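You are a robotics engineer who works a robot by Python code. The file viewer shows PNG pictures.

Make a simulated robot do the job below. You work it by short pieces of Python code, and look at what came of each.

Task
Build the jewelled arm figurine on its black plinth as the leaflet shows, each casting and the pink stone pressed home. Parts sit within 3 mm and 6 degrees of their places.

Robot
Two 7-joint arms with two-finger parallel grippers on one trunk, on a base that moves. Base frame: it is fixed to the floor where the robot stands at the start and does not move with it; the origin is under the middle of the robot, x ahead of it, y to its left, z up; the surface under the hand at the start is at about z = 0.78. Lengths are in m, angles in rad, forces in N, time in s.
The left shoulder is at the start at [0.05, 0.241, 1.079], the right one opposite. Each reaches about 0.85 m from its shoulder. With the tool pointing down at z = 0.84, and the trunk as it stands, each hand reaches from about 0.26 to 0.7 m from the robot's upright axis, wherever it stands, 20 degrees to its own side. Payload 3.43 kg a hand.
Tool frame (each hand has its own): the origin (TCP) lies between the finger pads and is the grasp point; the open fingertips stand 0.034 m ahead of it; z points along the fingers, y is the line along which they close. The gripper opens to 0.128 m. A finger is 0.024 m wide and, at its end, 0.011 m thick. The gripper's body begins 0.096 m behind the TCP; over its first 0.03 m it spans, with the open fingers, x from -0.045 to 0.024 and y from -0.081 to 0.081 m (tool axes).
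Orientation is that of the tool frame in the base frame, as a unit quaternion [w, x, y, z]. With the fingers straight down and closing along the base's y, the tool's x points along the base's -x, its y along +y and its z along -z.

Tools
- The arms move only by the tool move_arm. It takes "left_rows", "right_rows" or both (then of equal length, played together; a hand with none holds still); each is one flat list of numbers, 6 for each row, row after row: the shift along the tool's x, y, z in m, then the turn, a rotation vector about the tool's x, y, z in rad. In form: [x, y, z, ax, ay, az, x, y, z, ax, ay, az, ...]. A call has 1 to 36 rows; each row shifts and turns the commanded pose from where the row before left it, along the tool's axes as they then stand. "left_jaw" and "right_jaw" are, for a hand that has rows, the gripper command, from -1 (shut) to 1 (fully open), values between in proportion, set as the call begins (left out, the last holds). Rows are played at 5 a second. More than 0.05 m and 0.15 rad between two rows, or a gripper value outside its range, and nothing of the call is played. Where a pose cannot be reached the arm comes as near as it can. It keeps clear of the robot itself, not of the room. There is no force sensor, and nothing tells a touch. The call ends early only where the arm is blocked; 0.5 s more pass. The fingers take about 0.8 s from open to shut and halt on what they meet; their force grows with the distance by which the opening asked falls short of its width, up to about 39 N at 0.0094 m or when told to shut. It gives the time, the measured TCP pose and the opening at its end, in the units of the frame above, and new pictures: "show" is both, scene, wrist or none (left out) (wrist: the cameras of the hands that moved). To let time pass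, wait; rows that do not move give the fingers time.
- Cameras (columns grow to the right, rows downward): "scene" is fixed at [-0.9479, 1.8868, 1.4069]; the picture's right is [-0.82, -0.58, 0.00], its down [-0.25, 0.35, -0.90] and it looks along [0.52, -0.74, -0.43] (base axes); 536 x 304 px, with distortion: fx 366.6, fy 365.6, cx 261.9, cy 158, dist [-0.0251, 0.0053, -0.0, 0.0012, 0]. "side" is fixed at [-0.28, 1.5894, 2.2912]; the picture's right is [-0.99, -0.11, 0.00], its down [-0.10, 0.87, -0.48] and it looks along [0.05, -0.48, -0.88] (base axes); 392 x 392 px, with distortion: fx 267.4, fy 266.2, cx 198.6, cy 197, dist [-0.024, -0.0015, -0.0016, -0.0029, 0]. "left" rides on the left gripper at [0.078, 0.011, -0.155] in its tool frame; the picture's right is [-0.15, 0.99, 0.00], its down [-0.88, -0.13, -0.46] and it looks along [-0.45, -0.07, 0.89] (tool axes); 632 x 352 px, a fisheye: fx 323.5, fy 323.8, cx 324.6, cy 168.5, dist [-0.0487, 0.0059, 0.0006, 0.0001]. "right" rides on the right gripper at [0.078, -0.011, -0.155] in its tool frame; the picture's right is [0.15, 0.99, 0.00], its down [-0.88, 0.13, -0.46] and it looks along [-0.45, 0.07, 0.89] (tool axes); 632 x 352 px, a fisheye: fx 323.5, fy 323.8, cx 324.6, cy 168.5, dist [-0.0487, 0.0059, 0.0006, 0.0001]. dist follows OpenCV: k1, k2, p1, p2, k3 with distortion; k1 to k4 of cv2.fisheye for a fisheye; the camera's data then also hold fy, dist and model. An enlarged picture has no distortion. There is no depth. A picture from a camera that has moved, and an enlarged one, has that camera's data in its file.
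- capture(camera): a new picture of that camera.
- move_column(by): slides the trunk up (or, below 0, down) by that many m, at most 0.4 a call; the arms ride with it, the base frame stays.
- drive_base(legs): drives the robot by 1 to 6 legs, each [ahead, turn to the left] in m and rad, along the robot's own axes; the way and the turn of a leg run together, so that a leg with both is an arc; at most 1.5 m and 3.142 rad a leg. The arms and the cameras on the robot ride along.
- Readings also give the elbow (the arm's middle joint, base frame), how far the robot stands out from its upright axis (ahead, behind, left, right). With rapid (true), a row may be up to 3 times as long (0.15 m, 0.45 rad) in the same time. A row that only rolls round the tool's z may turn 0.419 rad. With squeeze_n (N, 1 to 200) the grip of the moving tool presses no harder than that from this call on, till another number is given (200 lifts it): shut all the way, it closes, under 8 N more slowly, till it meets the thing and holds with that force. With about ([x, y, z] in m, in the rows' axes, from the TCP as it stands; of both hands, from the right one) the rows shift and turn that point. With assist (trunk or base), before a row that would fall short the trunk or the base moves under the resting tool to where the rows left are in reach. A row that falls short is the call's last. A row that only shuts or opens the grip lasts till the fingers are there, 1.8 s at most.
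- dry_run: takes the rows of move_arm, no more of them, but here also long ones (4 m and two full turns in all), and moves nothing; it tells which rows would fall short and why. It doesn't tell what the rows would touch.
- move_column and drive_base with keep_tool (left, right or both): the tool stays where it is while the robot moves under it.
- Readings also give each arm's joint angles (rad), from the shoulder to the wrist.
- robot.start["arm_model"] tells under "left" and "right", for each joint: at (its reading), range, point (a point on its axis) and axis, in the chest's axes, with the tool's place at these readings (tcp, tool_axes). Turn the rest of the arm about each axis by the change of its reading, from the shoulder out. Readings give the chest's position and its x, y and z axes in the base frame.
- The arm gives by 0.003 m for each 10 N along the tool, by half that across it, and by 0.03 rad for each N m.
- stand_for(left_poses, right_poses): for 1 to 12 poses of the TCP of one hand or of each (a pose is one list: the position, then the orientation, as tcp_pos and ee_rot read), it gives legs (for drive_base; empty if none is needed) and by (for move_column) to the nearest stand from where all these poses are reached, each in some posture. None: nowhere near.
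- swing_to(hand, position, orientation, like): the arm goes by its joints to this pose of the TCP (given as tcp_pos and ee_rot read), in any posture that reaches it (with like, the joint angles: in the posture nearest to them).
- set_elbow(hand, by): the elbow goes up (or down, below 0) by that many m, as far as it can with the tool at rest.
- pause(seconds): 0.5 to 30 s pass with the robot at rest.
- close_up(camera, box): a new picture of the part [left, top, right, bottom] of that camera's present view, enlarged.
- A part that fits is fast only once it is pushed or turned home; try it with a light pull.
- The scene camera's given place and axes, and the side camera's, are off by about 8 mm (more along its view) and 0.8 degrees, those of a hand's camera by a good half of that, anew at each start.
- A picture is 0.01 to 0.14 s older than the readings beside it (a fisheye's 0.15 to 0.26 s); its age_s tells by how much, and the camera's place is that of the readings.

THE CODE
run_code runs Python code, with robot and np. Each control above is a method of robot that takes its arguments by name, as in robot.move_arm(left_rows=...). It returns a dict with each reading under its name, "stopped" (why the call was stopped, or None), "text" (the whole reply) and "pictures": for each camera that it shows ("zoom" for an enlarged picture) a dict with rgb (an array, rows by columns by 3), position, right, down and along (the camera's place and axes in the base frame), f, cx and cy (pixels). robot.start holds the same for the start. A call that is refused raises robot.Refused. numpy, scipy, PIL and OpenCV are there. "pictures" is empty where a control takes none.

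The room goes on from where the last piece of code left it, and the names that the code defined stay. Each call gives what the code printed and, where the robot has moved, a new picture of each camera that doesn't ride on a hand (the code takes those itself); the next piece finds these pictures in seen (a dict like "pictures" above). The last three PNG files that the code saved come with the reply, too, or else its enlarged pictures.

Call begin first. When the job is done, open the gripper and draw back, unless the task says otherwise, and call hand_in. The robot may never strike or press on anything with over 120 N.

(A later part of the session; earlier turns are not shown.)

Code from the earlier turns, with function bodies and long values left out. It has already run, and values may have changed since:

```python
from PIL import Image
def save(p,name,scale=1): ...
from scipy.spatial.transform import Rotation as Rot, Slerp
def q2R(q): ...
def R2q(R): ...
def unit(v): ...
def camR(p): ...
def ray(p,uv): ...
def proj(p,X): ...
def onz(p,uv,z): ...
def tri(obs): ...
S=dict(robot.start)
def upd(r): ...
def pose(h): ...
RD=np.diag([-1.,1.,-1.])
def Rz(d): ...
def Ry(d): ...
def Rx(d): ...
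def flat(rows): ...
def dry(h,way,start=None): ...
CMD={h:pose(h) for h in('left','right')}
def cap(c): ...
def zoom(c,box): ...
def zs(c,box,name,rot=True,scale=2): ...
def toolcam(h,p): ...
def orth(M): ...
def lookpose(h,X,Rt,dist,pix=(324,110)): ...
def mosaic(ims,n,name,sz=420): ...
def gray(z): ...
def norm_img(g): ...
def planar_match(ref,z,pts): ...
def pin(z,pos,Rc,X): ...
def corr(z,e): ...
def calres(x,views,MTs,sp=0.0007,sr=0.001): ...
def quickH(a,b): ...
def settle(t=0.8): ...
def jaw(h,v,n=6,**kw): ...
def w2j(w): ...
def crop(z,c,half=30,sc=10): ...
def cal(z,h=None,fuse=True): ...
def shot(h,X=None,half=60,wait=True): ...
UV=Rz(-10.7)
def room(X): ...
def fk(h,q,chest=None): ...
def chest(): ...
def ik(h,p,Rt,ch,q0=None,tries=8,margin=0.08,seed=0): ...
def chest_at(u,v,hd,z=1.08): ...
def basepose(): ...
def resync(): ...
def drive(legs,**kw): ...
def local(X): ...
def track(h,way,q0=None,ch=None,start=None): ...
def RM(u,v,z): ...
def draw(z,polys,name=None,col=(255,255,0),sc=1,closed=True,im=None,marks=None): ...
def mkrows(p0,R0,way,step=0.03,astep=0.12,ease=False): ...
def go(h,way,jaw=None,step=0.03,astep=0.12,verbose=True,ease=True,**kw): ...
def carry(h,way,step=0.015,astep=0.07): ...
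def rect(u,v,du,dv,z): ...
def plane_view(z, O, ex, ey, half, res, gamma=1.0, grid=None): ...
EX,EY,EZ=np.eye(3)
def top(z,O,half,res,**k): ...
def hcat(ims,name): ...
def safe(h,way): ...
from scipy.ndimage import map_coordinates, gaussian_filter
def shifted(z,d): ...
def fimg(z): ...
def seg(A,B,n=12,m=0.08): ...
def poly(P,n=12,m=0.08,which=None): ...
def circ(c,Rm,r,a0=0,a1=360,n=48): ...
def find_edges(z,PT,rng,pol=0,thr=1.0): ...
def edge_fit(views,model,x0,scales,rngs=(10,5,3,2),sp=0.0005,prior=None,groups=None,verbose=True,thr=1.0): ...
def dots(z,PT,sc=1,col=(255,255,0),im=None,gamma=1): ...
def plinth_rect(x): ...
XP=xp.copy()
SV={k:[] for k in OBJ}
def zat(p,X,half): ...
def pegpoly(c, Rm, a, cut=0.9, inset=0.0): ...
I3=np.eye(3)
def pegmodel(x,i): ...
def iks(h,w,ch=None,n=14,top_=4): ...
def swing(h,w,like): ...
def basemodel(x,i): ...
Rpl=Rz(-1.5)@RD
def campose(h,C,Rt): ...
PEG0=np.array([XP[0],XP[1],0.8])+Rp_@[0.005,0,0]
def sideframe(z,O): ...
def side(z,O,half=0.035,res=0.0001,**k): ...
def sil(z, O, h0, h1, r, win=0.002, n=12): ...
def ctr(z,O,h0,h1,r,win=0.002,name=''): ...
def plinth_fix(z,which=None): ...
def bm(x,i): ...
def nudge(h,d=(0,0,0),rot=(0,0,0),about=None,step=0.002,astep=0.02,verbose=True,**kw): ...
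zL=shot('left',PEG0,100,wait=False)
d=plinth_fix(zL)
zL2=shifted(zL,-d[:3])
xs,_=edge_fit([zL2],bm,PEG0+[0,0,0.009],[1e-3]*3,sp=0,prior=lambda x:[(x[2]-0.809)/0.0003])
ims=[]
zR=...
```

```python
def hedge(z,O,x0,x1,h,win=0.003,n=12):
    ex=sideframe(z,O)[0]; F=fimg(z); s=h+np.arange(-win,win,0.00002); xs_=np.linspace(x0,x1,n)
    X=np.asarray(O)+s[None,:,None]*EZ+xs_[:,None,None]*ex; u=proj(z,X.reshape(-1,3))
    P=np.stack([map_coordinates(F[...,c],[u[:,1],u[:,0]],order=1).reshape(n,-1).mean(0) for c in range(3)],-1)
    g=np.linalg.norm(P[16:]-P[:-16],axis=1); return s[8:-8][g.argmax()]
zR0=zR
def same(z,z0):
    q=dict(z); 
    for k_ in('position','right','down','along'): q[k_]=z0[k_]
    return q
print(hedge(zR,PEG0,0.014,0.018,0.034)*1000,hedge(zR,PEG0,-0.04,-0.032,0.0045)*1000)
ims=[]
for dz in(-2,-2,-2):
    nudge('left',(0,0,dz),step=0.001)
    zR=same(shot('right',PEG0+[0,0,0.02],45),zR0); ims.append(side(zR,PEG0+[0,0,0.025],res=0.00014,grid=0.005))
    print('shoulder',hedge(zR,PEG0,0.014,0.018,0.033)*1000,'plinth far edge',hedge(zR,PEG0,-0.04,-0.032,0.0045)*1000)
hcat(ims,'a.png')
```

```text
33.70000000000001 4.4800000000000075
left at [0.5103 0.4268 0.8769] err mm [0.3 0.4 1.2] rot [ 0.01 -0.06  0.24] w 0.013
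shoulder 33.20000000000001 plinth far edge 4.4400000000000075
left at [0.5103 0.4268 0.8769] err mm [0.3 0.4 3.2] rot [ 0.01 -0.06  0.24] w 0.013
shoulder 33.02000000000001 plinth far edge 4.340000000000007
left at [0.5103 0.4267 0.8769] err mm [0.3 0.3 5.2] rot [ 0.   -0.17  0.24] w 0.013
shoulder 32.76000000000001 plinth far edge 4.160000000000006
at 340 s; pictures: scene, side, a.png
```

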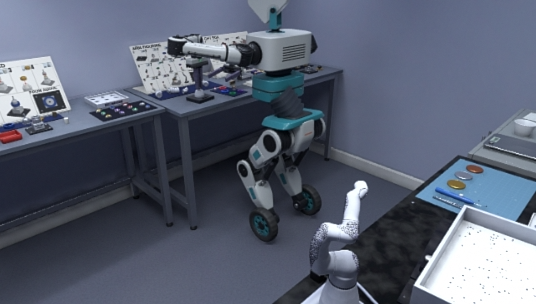

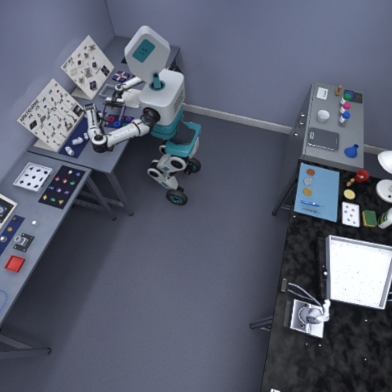

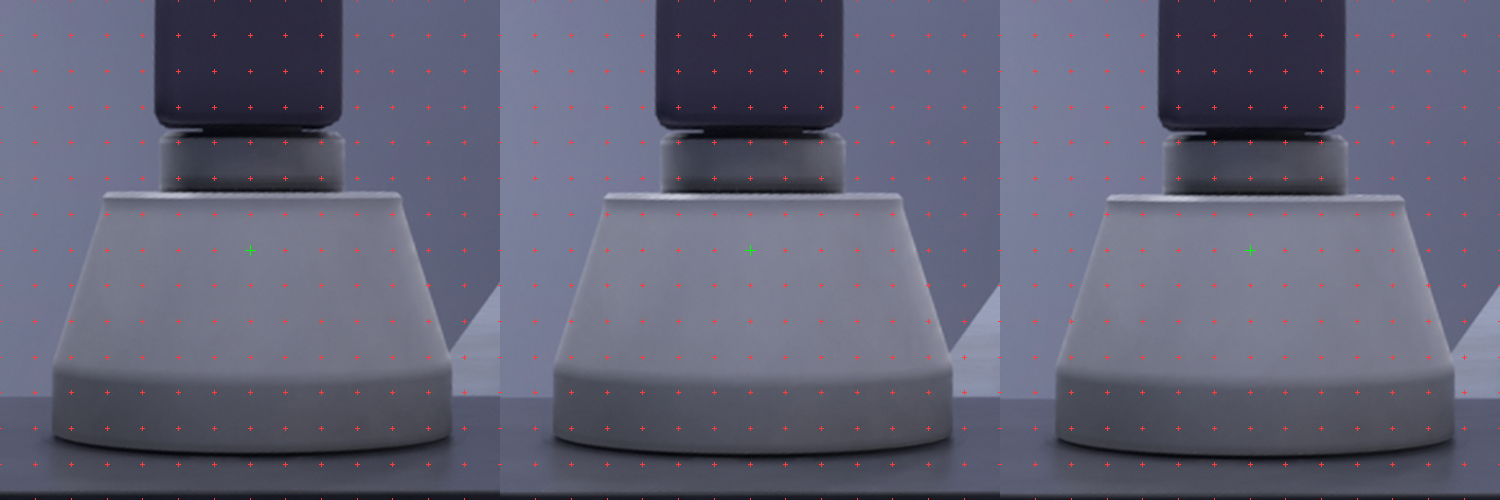

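```python
ims=[]
for dz in(-2,7.2,1.5,1.5):
    nudge('left',(0,0,dz),step=0.001)
    zR=same(shot('right',PEG0+[0,0,0.02],45),zR0); ims.append(side(zR,PEG0+[0,0,0.015],res=0.00018,grid=0.005))
    print('shoulder',hedge(zR,PEG0,0.014,0.018,0.034)*1000,'plinth far edge',hedge(zR,PEG0,-0.04,-0.032,0.0055)*1000)
hcat(ims,'a.png')
```

```text
left at [0.5103 0.4266 0.8769] err mm [0.3 0.2 7.2] rot [ 0.23 -0.29  0.24] w 0.013
shoulder 32.580000000000005 plinth far edge 4.0000000000000036
left at [0.5102 0.4266 0.8769] err mm [0.2 0.2 0. ] rot [ 0.23 -0.29  0.24] w 0.013
shoulder 33.080000000000005 plinth far edge 4.360000000000005
left at [0.5102 0.4266 0.8769] err mm [ 0.2  0.2 -1.5] rot [ 0.12 -0.29  0.24] w 0.013
shoulder 33.16000000000001 plinth far edge 4.420000000000004
left at [0.5099 0.4264 0.8769] err mm [-0.1  0.  -3. ] rot [ 0.12 -0.17  0.12] w 0.013
shoulder 33.18000000000001 plinth far edge 4.460000000000004
at 349 s; pictures: scene, side, a.png
```

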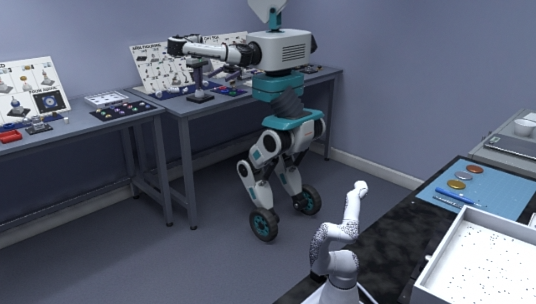

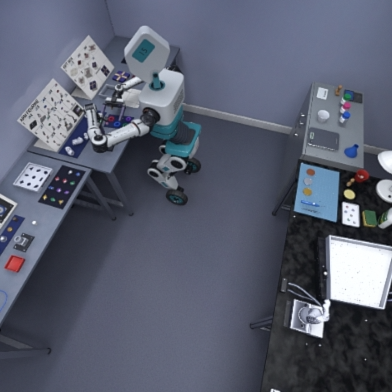

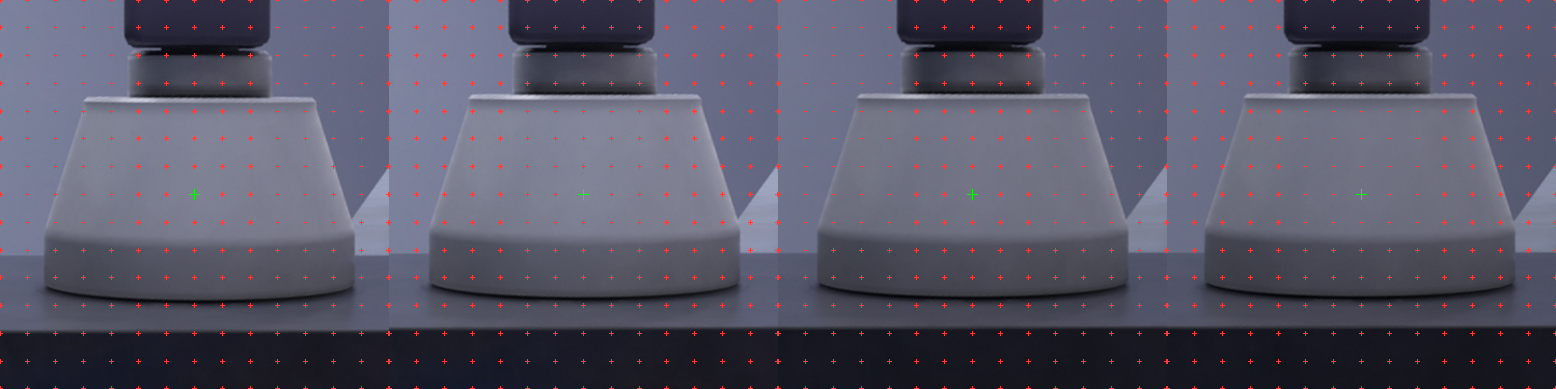

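```python
nudge('left',(0,0,-3),step=0.002)
jaw('left',w2j(0.04),6)
nudge('left',(0,0,50),step=0.012)
zR=shot('right',PEG0+[0,0,0.03],45); Image.fromarray(side(zR,PEG0+[0,0,0.025],res=0.00014,grid=0.005)).save('b.png'); zR_base=zR
ROBS=Rz(88)@Ry(-80)@RD
RPARK=(RM(0.40,0.08,1.02),Rz(70)@Ry(-70)@RD)
print(safe('right',[(CMD['right'][0]+[0,-0.03,0.06],ROBS),RPARK]))
go('right',[(CMD['right'][0]+[0,-0.03,0.06],ROBS),RPARK]); print(room(S['right_elbow']))
TR=RM(0.43,0.28,0.79); RV=[]
for Rt in(Ry(15)@RD,Ry(-10)@RD):
    w=lookpose('left',TR,Rt,0.31,(324,100))
    if safe('left',w): go('left',w,jaw=1); RV.append(shot('left',TR,100))
hcat([top(z,[TR[0],TR[1],0.789],0.1,0.0003,grid=0.02) for z in RV],'a.png'); print(TR)
```

```text
left at [0.5099 0.4264 0.8769] err mm [-0.1  0.   0. ] rot [ 0.12 -0.17  0.12] w 0.013
left at [0.509  0.4253 0.9262] err mm [-1.  -1.1 -0.7] rot [ 0.12 -0.29  0.12] w 0.0402
True
right at [0.4073 0.0031 1.0192] err mm [-0.6 -1.2 -0.8] rot [0.08 0.08 0.28] w 0.1279
[ 0.1112 -0.2961  1.0605]
left at [0.5102 0.1959 0.9302] err mm [ 0.  -0.3  0.2] rot [ 0.1  -0.05 -0.13] w 0.1276
left at [0.4474 0.1966 0.9309] err mm [-0.3  0.4 -1. ] rot [0.   0.02 0.  ] w 0.1276
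[0.4745 0.1953 0.79  ]
at 366 s; pictures: scene, side, b.png, a.png
```

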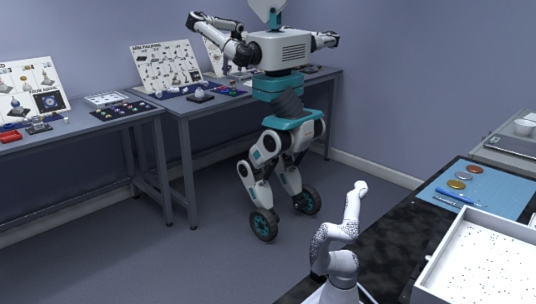

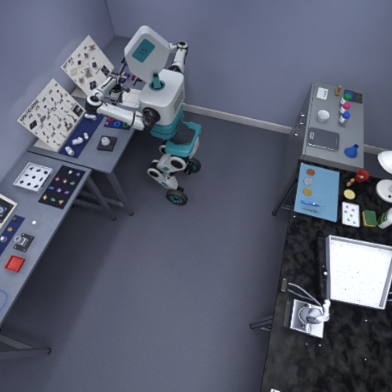

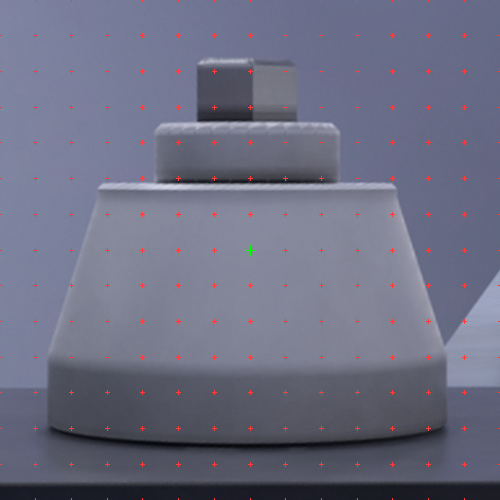

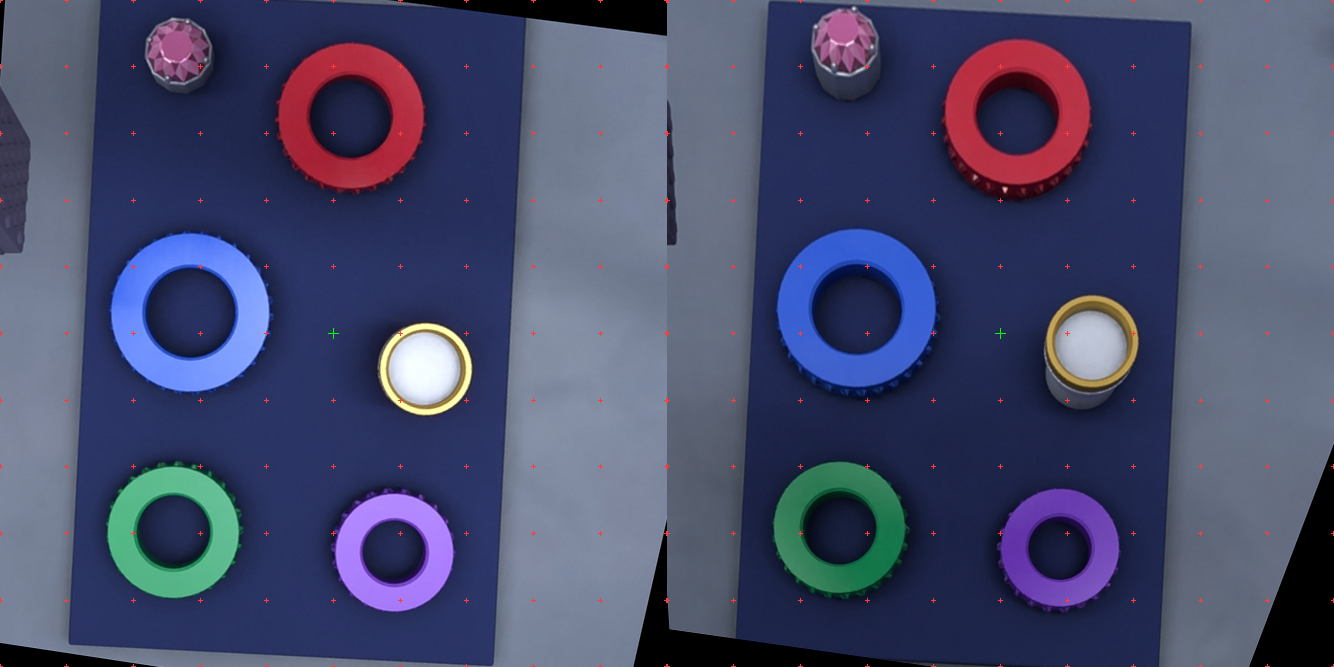

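```python
def px2xy(u,v,O,res,n): return np.array([O[0]-(v-(n-1)/2)*res,O[1]-(u-(n-1)/2)*res])
G={'blue':(190,312,0.0237),'red':(351,116,0.0218),'green':(173,531,0.0197),'purple':(394,552,0.0177)}
x0=[0.7905]
for n,(u,v,r) in G.items(): x0+=list(px2xy(u,v,TR,0.0003,667))+[r]
def rm(x,i): return np.concatenate([circ([x[1+3*j],x[2+3*j],x[0]],I3,x[3+3*j],n=40) for j in range(4)])
xr,RV2=edge_fit(RV,rm,x0,[1e-3]*13,rngs=(8,4,2),sp=0.0003)
RING={n:np.array([xr[1+3*j],xr[2+3*j],xr[0],xr[3+3*j]]) for j,n in enumerate(G)}; print(RING)
def pix(z,O,u,v,res=0.0003,n=667): return proj(z,np.r_[px2xy(u,v,O,res,n),0.789])[0]
print('cup',tri([(RV[0],pix(RV[0],TR,425,369)),(RV[1],pix(RV[1],TR,1092-667,341))]))
print('stone',tri([(RV[0],pix(RV[0],TR,176,46)),(RV[1],pix(RV[1],TR,844-667,26))]))
print('mat',tri([(RV[0],pix(RV[0],TR,526,18)),(RV[1],pix(RV[1],TR,1191-667,22))]))
```

```text
fit [0.7921 0.4808 0.2381 0.0235 0.5391 0.1903 0.0215 0.4156 0.2431 0.0195 0.4096 0.1776 0.0175] med px 0.02 n 326 shift mm [ 0.   0.1 -0.4 -0.  -0.1  0.4]
{'blue': array([0.4808, 0.2381, 0.7921, 0.0235]), 'red': array([0.5391, 0.1903, 0.7921, 0.0215]), 'green': array([0.4156, 0.2431, 0.7921, 0.0195]), 'purple': array([0.4096, 0.1776, 0.7921, 0.0175])}
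cup (array([0.4643, 0.1702, 0.8061]), [0.1, 0.1])
stone (array([0.5573, 0.2409, 0.8007]), [0.22, 0.22])
mat (array([0.5697, 0.1371, 0.7867]), [0.27, 0.27])
at 366 s; pictures: none, as the robot has not moved
```

```python
def ring_pick(h,name,Rg,opening,zt=0.8193):
    c=RING[name]; pg=np.r_[c[:2],zt]
    go(h,(pg+[0,0,0.035],Rg),jaw=w2j(opening))
    z=shot(h,c[:3],70)
    x,_=edge_fit([z],lambda x,i:circ([x[0],x[1],c[2]],I3,x[2],n=60),[c[0],c[1],c[3]],[1e-3]*3,sp=0,rngs=(12,5,3))
    pg[:2]=x[:2]+(CMD[h][0]-z['pt'])[:2]
    go(h,(pg,Rg),step=0.007)
    z0=shot(h,c[:3],70)
    jaw(h,-1,8,squeeze_n=30); print('width',S[h+'_width'])
    go(h,(pg+[0,0,0.012],Rg),step=0.004)
    z1=shot(h,c[:3]+[0,0,0.012],70)
    return z0,z1
z0,z1=ring_pick('left','blue',Rpl,0.064)
hcat([z0['rgb'],z1['rgb']],'a.png')
```

```text
left at [0.4801 0.2376 0.8548] err mm [-0.7 -0.5  0.5] rot [ 0.12  0.11 -0.1 ] w 0.0642
fit [0.48   0.2388 0.0235] med px 0.13 n 60 shift mm []
left at [0.48   0.2389 0.8193] err mm [-0.6 -0.5  0. ] rot [ 0.12  0.11 -0.22] w 0.0642
width 0.0459
left at [0.481  0.2398 0.8308] err mm [ 0.4  0.4 -0.5] rot [ 0.    0.   -0.22] w 0.0459
at 377 s; pictures: scene, side, a.png
```

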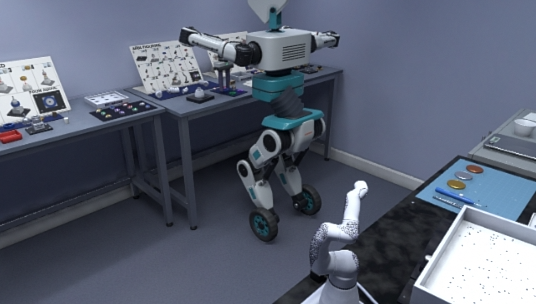

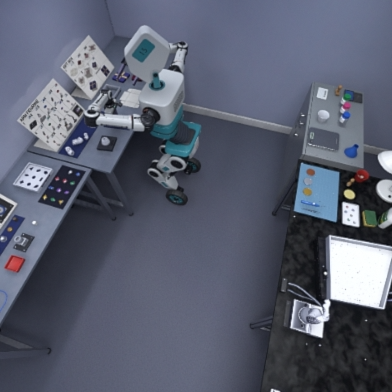

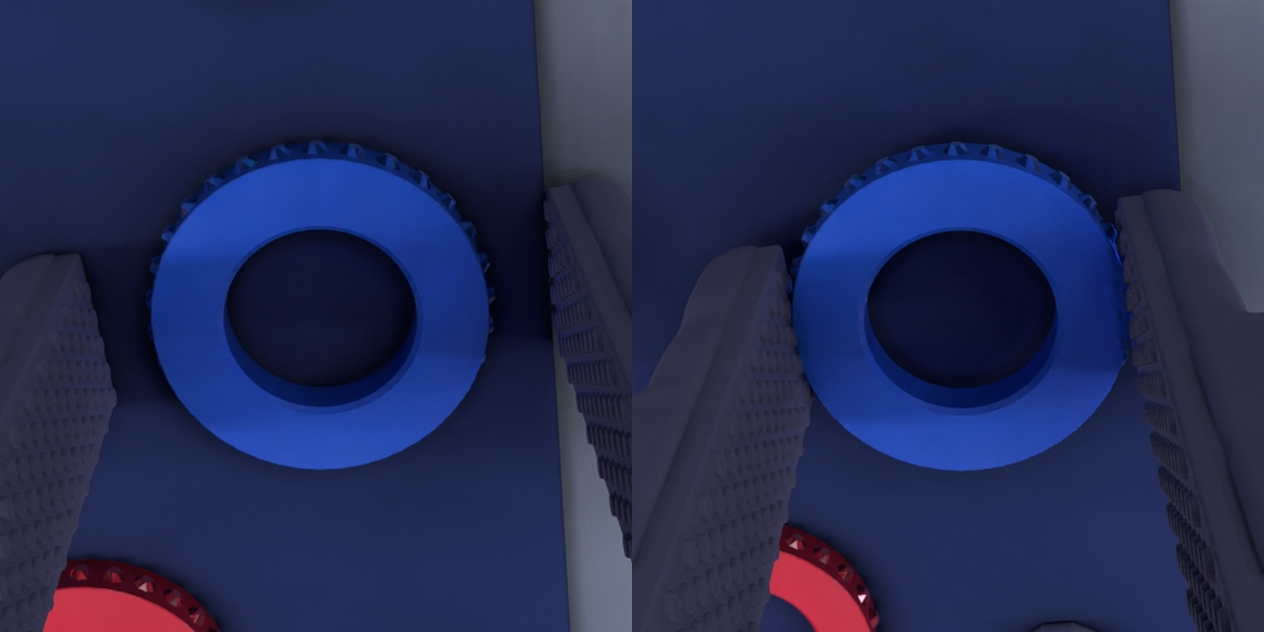

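```python
carry('left',[(CMD['left'][0]+[0,0,0.085],Rpl),(PEG0+[0,0,0.115],Rpl)])
def observe(zc,y=0.09,x=0.50,az=88,pit=-80):
    w=campose('right',[x,y,zc],Rz(az)@Ry(pit)@RD)
    way=[(w[0]+[0,-0.02,max(0,CMD['right'][0][2]-w[0][2])*0.5],w[1]),w]
    if np.linalg.norm(CMD['right'][0]-w[0])<0.05: way=[w]
    assert safe('right',way); go('right',way,step=0.025); print('elbow',room(S['right_elbow']))
def park_right():
    way=[(CMD['right'][0]+[0,-0.03,max(0.0,0.95-CMD['right'][0][2])],CMD['right'][1]),RPARK]
    assert safe('right',way); go('right',way,verbose=False)
observe(0.86)
go('left',(PEG0+[0,0,0.083],Rpl),step=0.006)
zR=shot('right',PEG0+[0,0,0.04],45); zL=shot('left',PEG0+[0,0,0.05],70,wait=False)
hcat([side(zR,PEG0+[0,0,0.04],res=0.00012,grid=0.005),zL['rgb']],'a.png')
```

```text
left at [0.481  0.2389 0.9156] err mm [ 0.4 -0.5 -0.7] rot [ 0.    0.11 -0.1 ] w 0.0459
left at [0.5106 0.4267 0.9136] err mm [ 0.5  0.2 -1.4] rot [ 0.11 -0.   -0.1 ] w 0.0459
right at [0.4935 0.2544 0.9092] err mm [-0.9 -2.  -0.2] rot [-0.1   0.05 -0.07] w 0.1279
elbow [ 0.3014 -0.1317  0.9381]
left at [0.5098 0.4261 0.8818] err mm [-0.3 -0.4 -1.2] rot [ 0.    0.11 -0.1 ] w 0.0459
at 392 s; pictures: scene, side, a.png
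```

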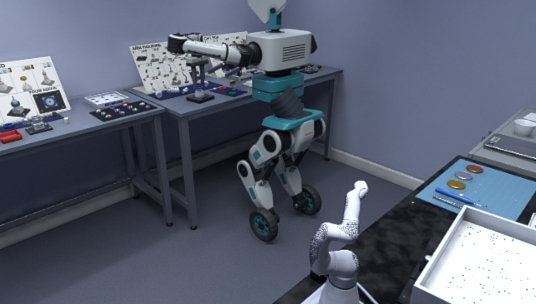

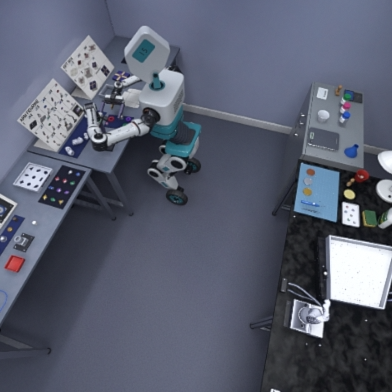

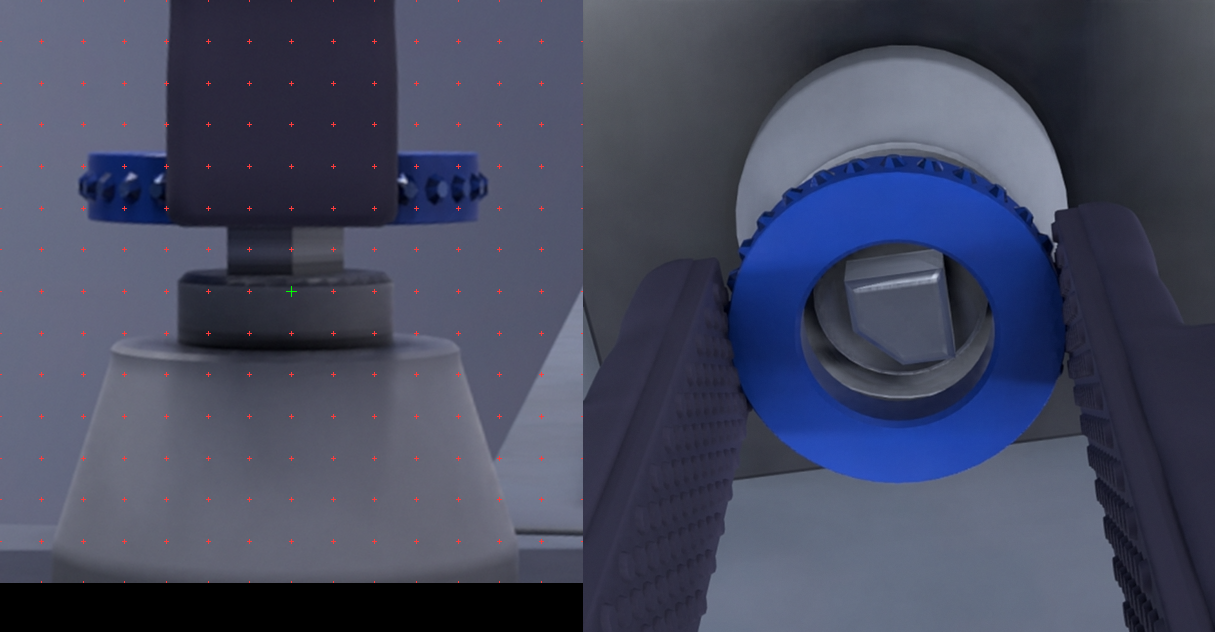

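```python
x1,_=edge_fit([zL],lambda x,i:circ([x[0],x[1],0.8562],I3,x[2],n=60),[*PEG0[:2],0.0235],[1e-3]*3,sp=0,rngs=(12,5,3))
x2,_=edge_fit([zL],lambda x,i:circ([x[0],x[1],0.8008],I3,0.0277,120,240,30),[*PEG0[:2]],[1e-3]*2,sp=0,rngs=(12,5,3))
dd=(x2-x1[:2])*1000; print(dd)
nudge('left',(0.2,float(np.clip(dd[1],-1,1)),-5),step=0.0015)
ims=[]
for dz in(-4,-5):
    nudge('left',(0,0,dz),step=0.001)
    zR=shot('right',PEG0+[0,0,0.04],45); ims.append(side(zR,PEG0+[0,0,0.04],res=0.00014,grid=0.005))
hcat(ims,'a.png')
```

```text
fit [0.5092 0.4262 0.0234] med px 0.25 n 60 shift mm []
fit [0.5092 0.4265] med px 0.14 n 30 shift mm []
[-0.0353  0.351 ]
left at [0.5092 0.4288 0.879 ] err mm [-1.1  1.9  1. ] rot [ 0.    0.11 -0.1 ] w 0.0459
left at [0.5086 0.4262 0.874 ] err mm [-1.7 -0.7  0. ] rot [ 0.34 -0.   -0.1 ] w 0.0459
left at [0.5097 0.4267 0.8699] err mm [-0.6 -0.2  0.9] rot [ 0.    0.11 -0.1 ] w 0.0459
at 399 s; pictures: scene, side, a.png
```

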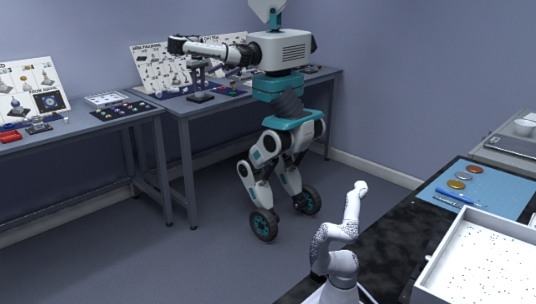

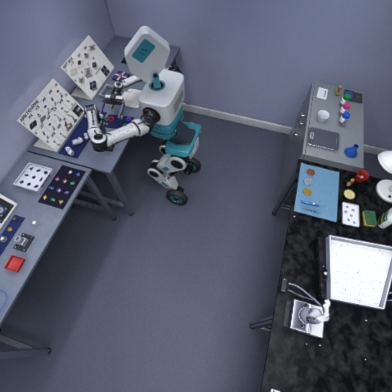

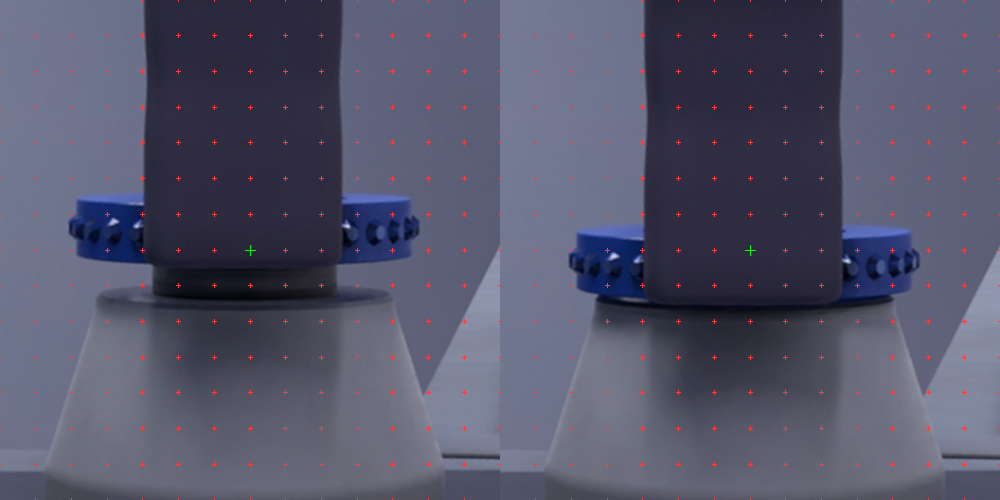

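```python
nudge('left',(0,0,-2),step=0.001); nudge('left',(0,0,2),step=0.001)
jaw('left',w2j(0.064),6); nudge('left',(0,0,45),step=0.01)
zR=shot('right',PEG0+[0,0,0.04],45); zL=shot('left',PEG0+[0,0,0.02],100,wait=False)
d=plinth_fix(zL)
hcat([side(zR,PEG0+[0,0,0.035],res=0.00014,grid=0.005),top(shifted(zL,-d[:3]),PEG0+[0,0,0.052],0.03,0.00012,grid=0.005)],'a.png')
B4=SV['c4']
O4=RM(0.625,0.56,0.803)
hcat([plane_view(B4[i],O4,UV[:,0],UV[:,1],0.05,0.00016,grid=0.01) for i in(2,3)],'b.png')
```

```text
left at [0.5097 0.4259 0.8669] err mm [-0.6 -1.  -0.1] rot [ 0.    0.11 -0.1 ] w 0.0459
left at [0.5097 0.426  0.8669] err mm [-0.6 -0.9 -2.1] rot [ 0.    0.11 -0.1 ] w 0.0459
left at [0.5102 0.4272 0.9131] err mm [-0.1  0.3 -0.9] rot [ 0.    0.11 -0.22] w 0.0636
fit [-0.0006 -0.0006 -0.0008  0.0526] med px 0.46 n 97 shift mm []
at 407 s; pictures: scene, side, a.png, b.png
```

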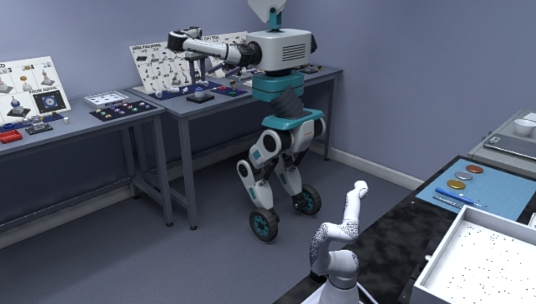

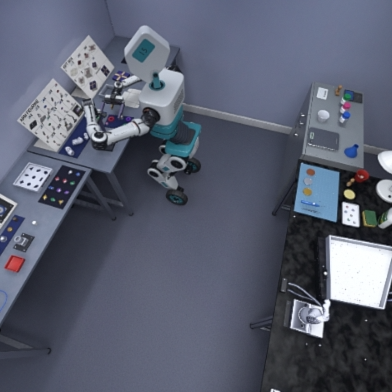

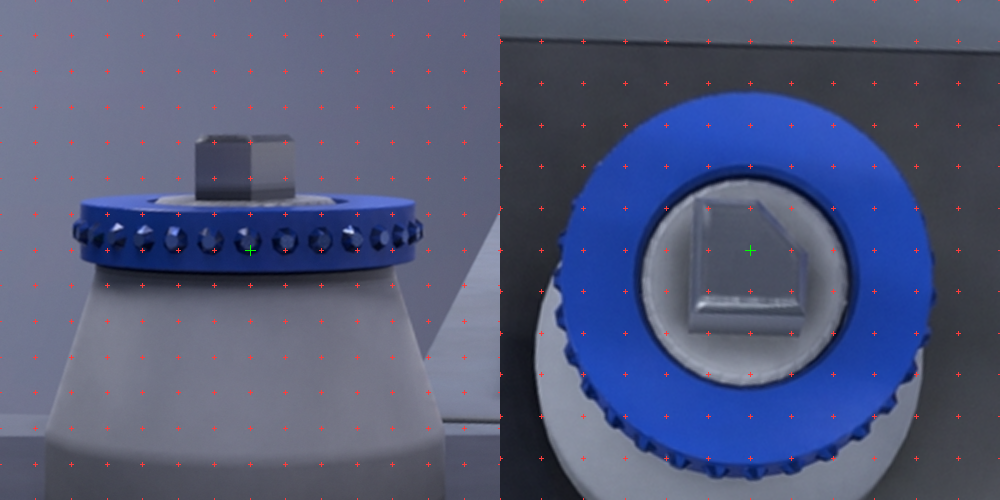

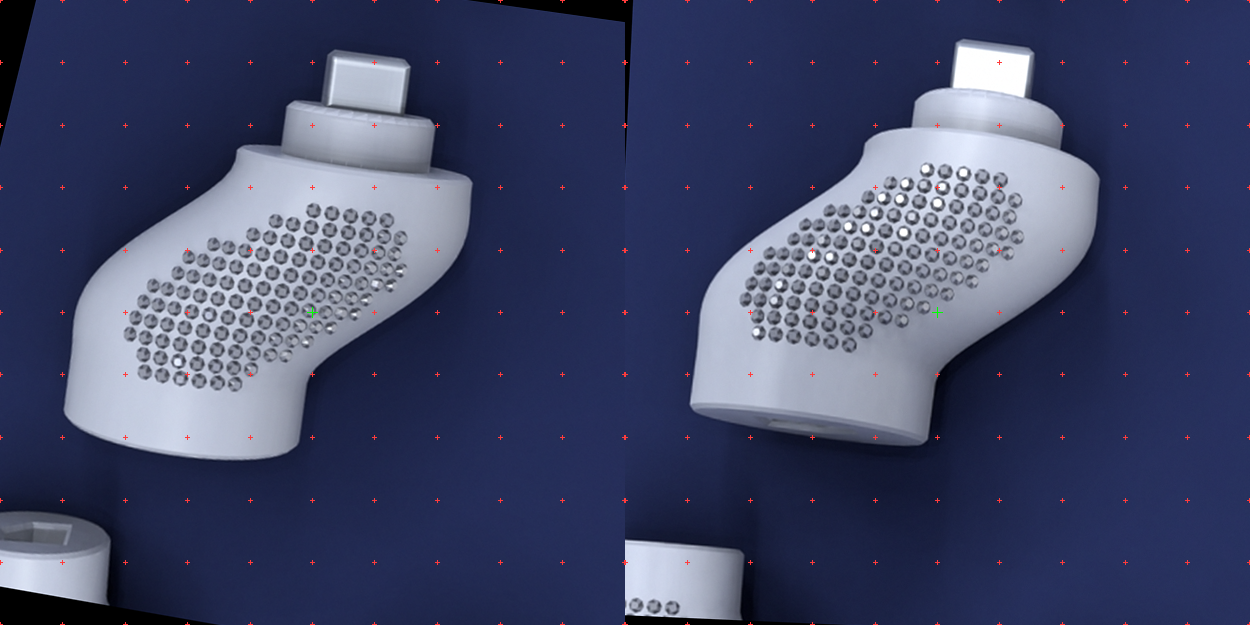

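```python
def prof(sh,Z):
    r0,r1,L_,off,za,zb=sh[:6]; t=np.clip((Z-za)/(zb-za),0,1)
    Y=off*(3*t*t-2*t**3); dY=off*6*t*(1-t)/(zb-za); r=r0+(r1-r0)*Z/L_; return Y,dY,r,np.full_like(Z,(r1-r0)/L_)
def tube_sil(sh,o,Rm,C,Z):
    Y,dY,r,dr=prof(sh,Z); c=Rm.T@(C-o); out=[]
    for sg in(1,-1):
        def P(Z):
            Y,dY,r,dr=prof(sh,Z); dx=-c[0]+0*Z; dy=Y-c[1]; dz=Z-c[2]
            A,B_=dx,dy-dY*dz; a=np.arctan2(B_,A)+sg*np.arccos(np.clip(-(r-dr*dz)/np.hypot(A,B_),-1,1))
            return np.c_[r*np.cos(a),Y+r*np.sin(a),Z]
        p=P(Z); t=P(Z+1e-4)-p; t/=np.linalg.norm(t,axis=1,keepdims=True)
        out.append(np.c_[o+p@Rm.T,t@Rm.T])
    return np.concatenate(out)
def cyl_sil(c,Rm,r,Z,C): return tube_sil([r,r,1,0,0,1],np.asarray(c),Rm,C,np.asarray(Z,float))
def arc_facing(c,Rm,r,C,span=70,n=20,back=False):
    d=Rm.T@(C-c); a=np.degrees(np.arctan2(d[1],d[0]))+(180 if back else 0); return circ(c,Rm,r,a-span,a+span,n)
def cast_model(sh,o,Rm,C,parts='tbsp',C0=None):
    r0,r1,L_,off,za,zb,rc,hc,a=sh; out=[]; C0=C if C0 is None else C0
    topc=o+Rm@[0,off,L_]
    if 't' in parts: out.append(tube_sil(sh,o,Rm,C,np.linspace(0.002,L_-0.002,30)))
    if 'b' in parts: out.append(arc_facing(o+Rm[:,2]*0.0003,Rm,r0-0.0002,C))
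    if 'B' in parts: out.append(arc_facing(o+Rm[:,2]*0.0003,Rm,r0-0.0002,C,back=True))
    if 's' in parts: out.append(arc_facing(topc,Rm,r1-0.0002,C))
    if 'c' in parts: out.append(cyl_sil(topc,Rm,rc,np.linspace(0.003,0.006,5),C))
    if 'p' in parts:
        b=topc+Rm[:,2]*hc
        for sg in(1,-1): out.append(seg(b+Rm@[-a,sg*a,0.002],b+Rm@[-a,sg*a,0.0075],5,0))
    return np.concatenate(out)
def lying(yaw,roll=0,pitch=0):
    Zp=Rz(yaw)@EX; Xp=-EZ; return np.stack([Xp,np.cross(Zp,Xp),Zp],1)@Rz(roll)@Ry(pitch)
def fit_lying(views,parts,o,yaw,sh,rngs=(14,8,4,3)):
    def unpack(x): return np.r_[x[6:12],sh[6:8],x[12]],x[:3],lying(x[3],x[4],x[5])
    x0=np.r_[o,yaw,0,0,sh[:6],sh[8]]
    x,VV=edge_fit(views,lambda x,i:cast_model(*unpack(x),views[i]['position'],parts[i]),x0,[1e-3]*3+[1]*3+[1e-3]*7,rngs=rngs,sp=0.0004,prior=lambda x:np.r_[x[4:6]/3,(x[12]-sh[8])/0.0005])
    s,o,Rm=unpack(x); print('shape mm',s*1000)
    return s,o,Rm,VV
def showfit(s,o,Rm,VV,name,sz=400,parts='tbscp'):
    mosaic([dots(z,cast_model(s,o,Rm,z['position'],parts)) for z in VV],len(VV),name,sz)
SH={};PO={}
o4=O4+UV@[(183-312)*0.00016,(312-427)*0.00016,0]
s,o,Rm,VV=fit_lying(SV['c4'],['bBs'[:2],'tbp','tbsp','tbp'],o4,90-10.7-8.5,np.array([0.019,0.019,0.043,-0.021,0.011,0.042,0.01175,0.008,0.0065]))
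SH['c4']=s;PO['c4']=(o,Rm); showfit(s,o,Rm,VV,'a.png')
O10=RM(0.583,0.497,0.796)
hcat([plane_view(SV['c10'][i],O10,-UV[:,0],-UV[:,1],0.04,0.00016,grid=0.01) for i in(0,3)],'b.png')
```

```text
fit [ 0.6941  0.4192  0.8033 71.4227  0.7389 -0.2684  0.0186  0.021   0.0467 -0.0216  0.015   0.0429  0.0061] med px 0.63 n 290 shift mm [-0.3  0.1  0.1 -0.1 -0.2 -0.9  0.1 -0.6 -0.1  0.4  1.8  0.9]
shape mm [ 18.6036  21.0106  46.7308 -21.6241  15.049   42.9216  11.75     8.       6.0899]
at 407 s; pictures: a.png, b.png
```

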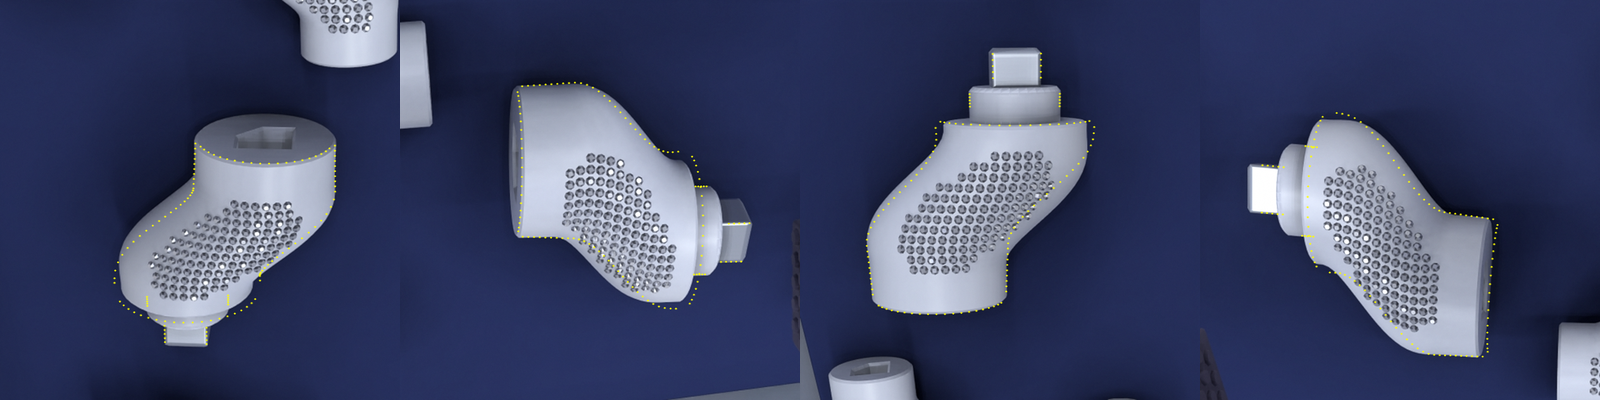

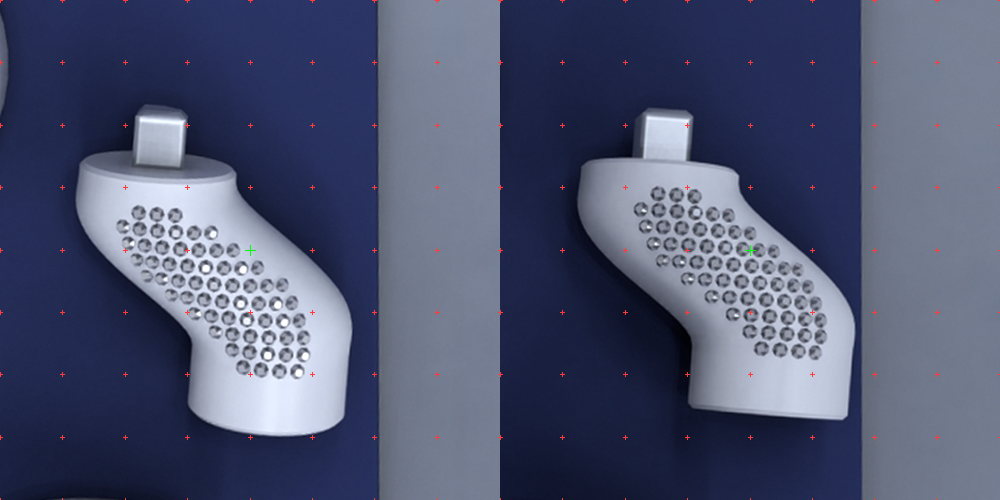

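```python
def prof(sh,Z):
    r0,r1,L_,off,za,zb=sh[:6]; bu=sh[9] if len(sh)>9 else 0; t=np.clip((Z-za)/(zb-za),0,1); ins=(t>0)&(t<1)
    Y=off*(3*t*t-2*t**3); dY=off*6*t*(1-t)/(zb-za)
    return Y,dY,r0+(r1-r0)*t+bu*np.sin(np.pi*t),ins*((r1-r0)+bu*np.pi*np.cos(np.pi*t))/(zb-za)
def cast_model(sh,o,Rm,C,parts='tbsp'):
    r0,r1,L_,off,za,zb,rc,hc,a=sh[:9]; out=[]
    topc=o+Rm@[0,off,L_]
    if 't' in parts: out.append(tube_sil(sh,o,Rm,C,np.linspace(0.002,L_-0.002,30)))
    if 'l' in parts: out.append(tube_sil(sh,o,Rm,C,np.linspace(0.002,0.009,8)))
    if 'b' in parts: out.append(arc_facing(o+Rm[:,2]*0.0003,Rm,r0-0.0002,C))
    if 'B' in parts: out.append(arc_facing(o+Rm[:,2]*0.0003,Rm,r0-0.0002,C,back=True))
    if 's' in parts: out.append(arc_facing(topc-Rm[:,2]*0.0003,Rm,r1-0.0002,C))
    if 'c' in parts and hc>0: out.append(cyl_sil(topc,Rm,rc,np.linspace(0.003,0.006,5),C))
    if 'p' in parts:
        b=topc+Rm[:,2]*hc
        for sg in(1,-1): out.append(seg(b+Rm@[-a,sg*a,0.002],b+Rm@[-a,sg*a,0.0075],5,0))
    return np.concatenate(out)
def fit_lying(views,parts,o,yaw,sh,rngs=(14,8,4,3)):
    def unpack(x): return np.r_[x[6:12],sh[6:8],x[12:14]],x[:3],lying(x[3],x[4],x[5])
    x0=np.r_[o,yaw,0,0,sh[:6],sh[8:10]]
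    x,VV=edge_fit(views,lambda x,i:cast_model(*unpack(x),views[i]['position'],parts[i]),x0,[1e-3]*3+[1]*3+[1e-3]*8,rngs=rngs,sp=0.0004,prior=lambda x:np.r_[x[4:6]/3,(x[12]-sh[8])/0.0005],thr=3)
    s,o,Rm=unpack(x); print('shape mm',s*1000)
    return s,o,Rm,VV
s,o,Rm,VV=fit_lying(SV['c4'],['bBl','tbp','tbsp','tbp'],PO['c4'][0],71,np.array([0.0187,0.0187,0.045,-0.0215,0.012,0.045,0.01175,0.008,0.0063,0.003]),rngs=(8,6,4,3))
SH['c4']=s;PO['c4']=(o,Rm); showfit(s,o,Rm,VV,'a.png')
o10=O10+UV@[-(268-250)*0.00016,-(250-411)*0.00016,0]
s,o,Rm,VV=fit_lying(SV['c10'],['tbsp','tbsp','tbB','tbsp'],o10,-90-10.7-4,np.array([0.0125,0.0125,0.040,0.020,0.012,0.040,0.0,0.0,0.004,0.002]),rngs=(12,8,4,3))
SH['c10']=s;PO['c10']=(o,Rm); showfit(s,o,Rm,VV,'b.png')
```

```text
fit [ 0.6945  0.4196  0.8028 71.247   2.8564 -0.746   0.019   0.0189  0.0407 -0.021   0.0113  0.0426  0.0058  0.0049] med px 0.51 n 316 shift mm [ 0.1  0.4 -0.  -0.8  0.2  0.8  0.4 -0.4 -0.1 -0.  -0.2 -0.2]
shape mm [ 18.9688  18.8637  40.6681 -21.0141  11.3268  42.619   11.75     8.       5.7595   4.8863]
fit [   0.6674    0.4062    0.7967 -105.2276   -0.8451   -0.7365    0.0125    0.0124    0.0385    0.0201    0.0144    0.0366    0.0039    0.0014] med px 0.28 n 400 shift mm [-0.   0.6 -0.1 -0.1  0.1 -0.4  0.3 -0.2  0.1 -0.1 -0.3  0.5]
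shape mm [12.4908 12.42   38.4892 20.0649 14.3834 36.5891  0.      0.      3.9381  1.3915]
at 407 s; pictures: a.png, b.png
```

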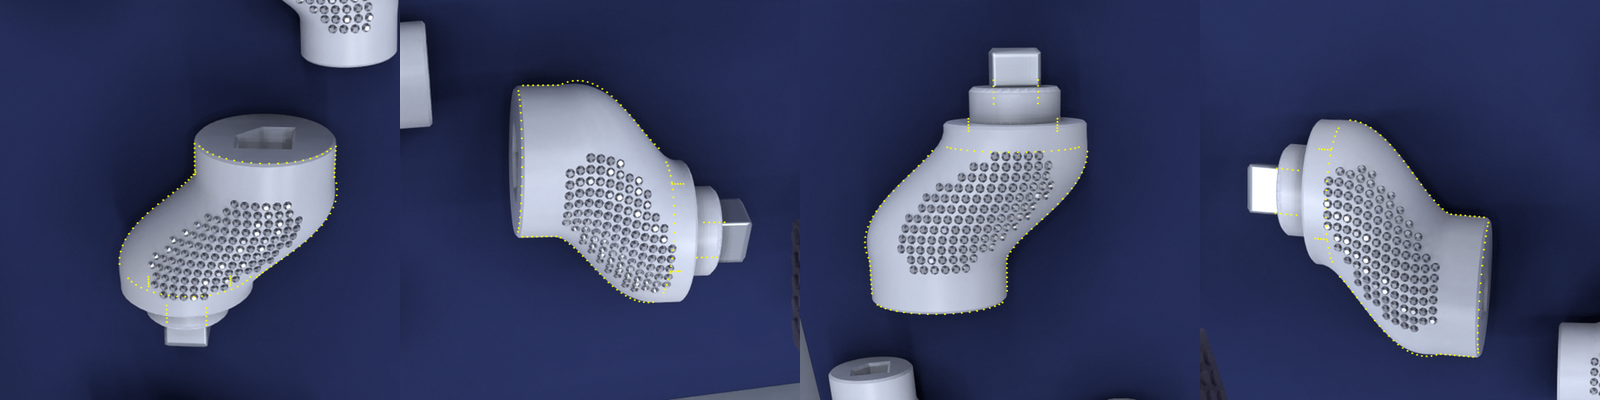

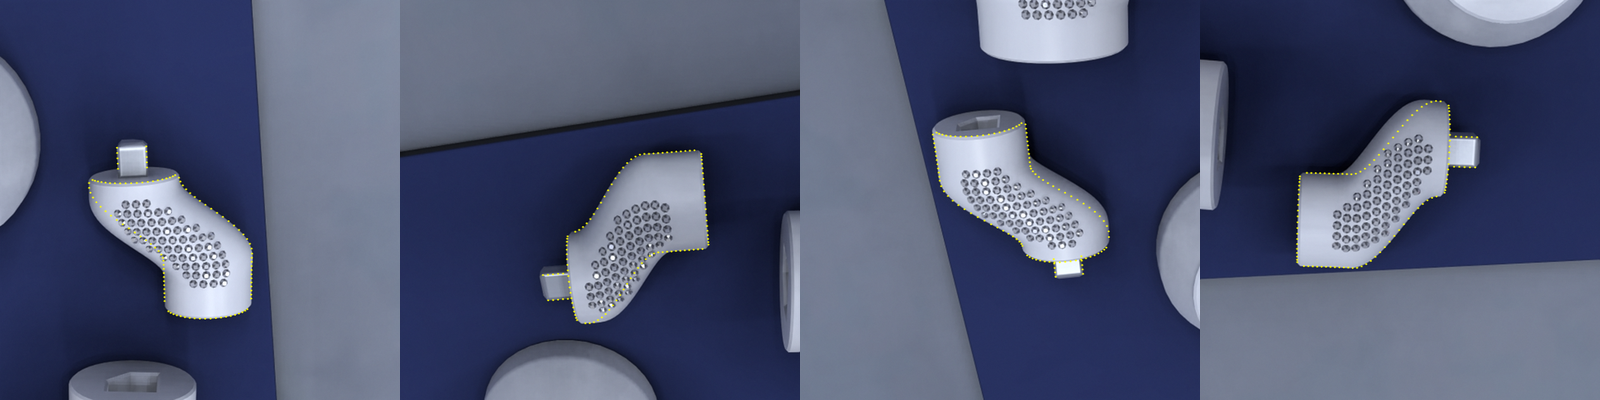

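```python
def tube_sil(sh,o,Rm,C,Z):
    c=Rm.T@(C-o); out=[]; sh=np.array(sh,float); bu=sh[9] if len(sh)>9 else 0
    for sg in(1,-1):
        def P(Z):
            Y,dY,_,_=prof(sh[:6],Z); r=sh[0]+(sh[1]-sh[0])*Z/sh[2]
            T=np.c_[0*Z,dY,1+0*Z]; T/=np.linalg.norm(T,axis=1,keepdims=True); Pc=np.c_[0*Z,Y,Z]; d=Pc-c
            dp=d-(d*T).sum(1)[:,None]*T; m=np.linalg.norm(dp,axis=1); e1=dp/m[:,None]; e2=np.cross(T,e1)
            ca=-r/m; n=ca[:,None]*e1+sg*np.sqrt(1-ca**2)[:,None]*e2
            return Pc+r[:,None]*n
        p=P(Z); t=P(Z+1e-4)-p; t/=np.linalg.norm(t,axis=1,keepdims=True)
        out.append(np.c_[o+p@Rm.T,t@Rm.T])
    return np.concatenate(out)
s,o,Rm,VV=fit_lying(SV['c4'],['bBl','tbsp','tbscp','tbsp'],PO['c4'][0],71,np.array([0.019,0.0189,0.048,-0.021,0.004,0.048,0.01175,0.008,0.0063,0.0]),rngs=(8,6,4,3))
SH['c4']=s;PO['c4']=(o,Rm); showfit(s,o,Rm,VV,'a.png'); V4=VV
s,o,Rm,VV=fit_lying(SV['c10'],['tbsp','tbsp','tbB','tbsp'],PO['c10'][0],-105,np.array([0.0125,0.0125,0.0385,0.020,0.008,0.040,0.0,0.0,0.004,0.0]),rngs=(8,6,4,3))
SH['c10']=s;PO['c10']=(o,Rm); showfit(s,o,Rm,VV,'b.png')
```

```text
fit [  0.6943   0.4196   0.8045  71.8643   0.9909  -0.8493   0.019    0.018    0.0463  -0.0218   0.0046   0.0453   0.006  454.4713] med px 0.44 n 302 shift mm [ 0.   0.9  0.3  0.3  0.   0.1  0.  -0.9 -0.4 -0.4 -0.  -0. ]
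shape mm [    18.9581     18.0352     46.3073    -21.8108      4.624      45.2647     11.75        8.          6.0116 454471.2922]
fit [   0.6674    0.4062    0.7965 -105.1472   -0.173    -0.8453    0.0126    0.0121    0.0385    0.02      0.0089    0.0366    0.0039   -0.0224] med px 0.32 n 349 shift mm [-0.1  0.5 -0.1 -0.1  0.1 -0.7  0.3 -0.2  0.1 -0.1 -0.3  0.6]
shape mm [ 12.5624  12.1265  38.5337  19.9655   8.8634  36.5589   0.       0.       3.8914 -22.4494]
at 407 s; pictures: a.png, b.png
```

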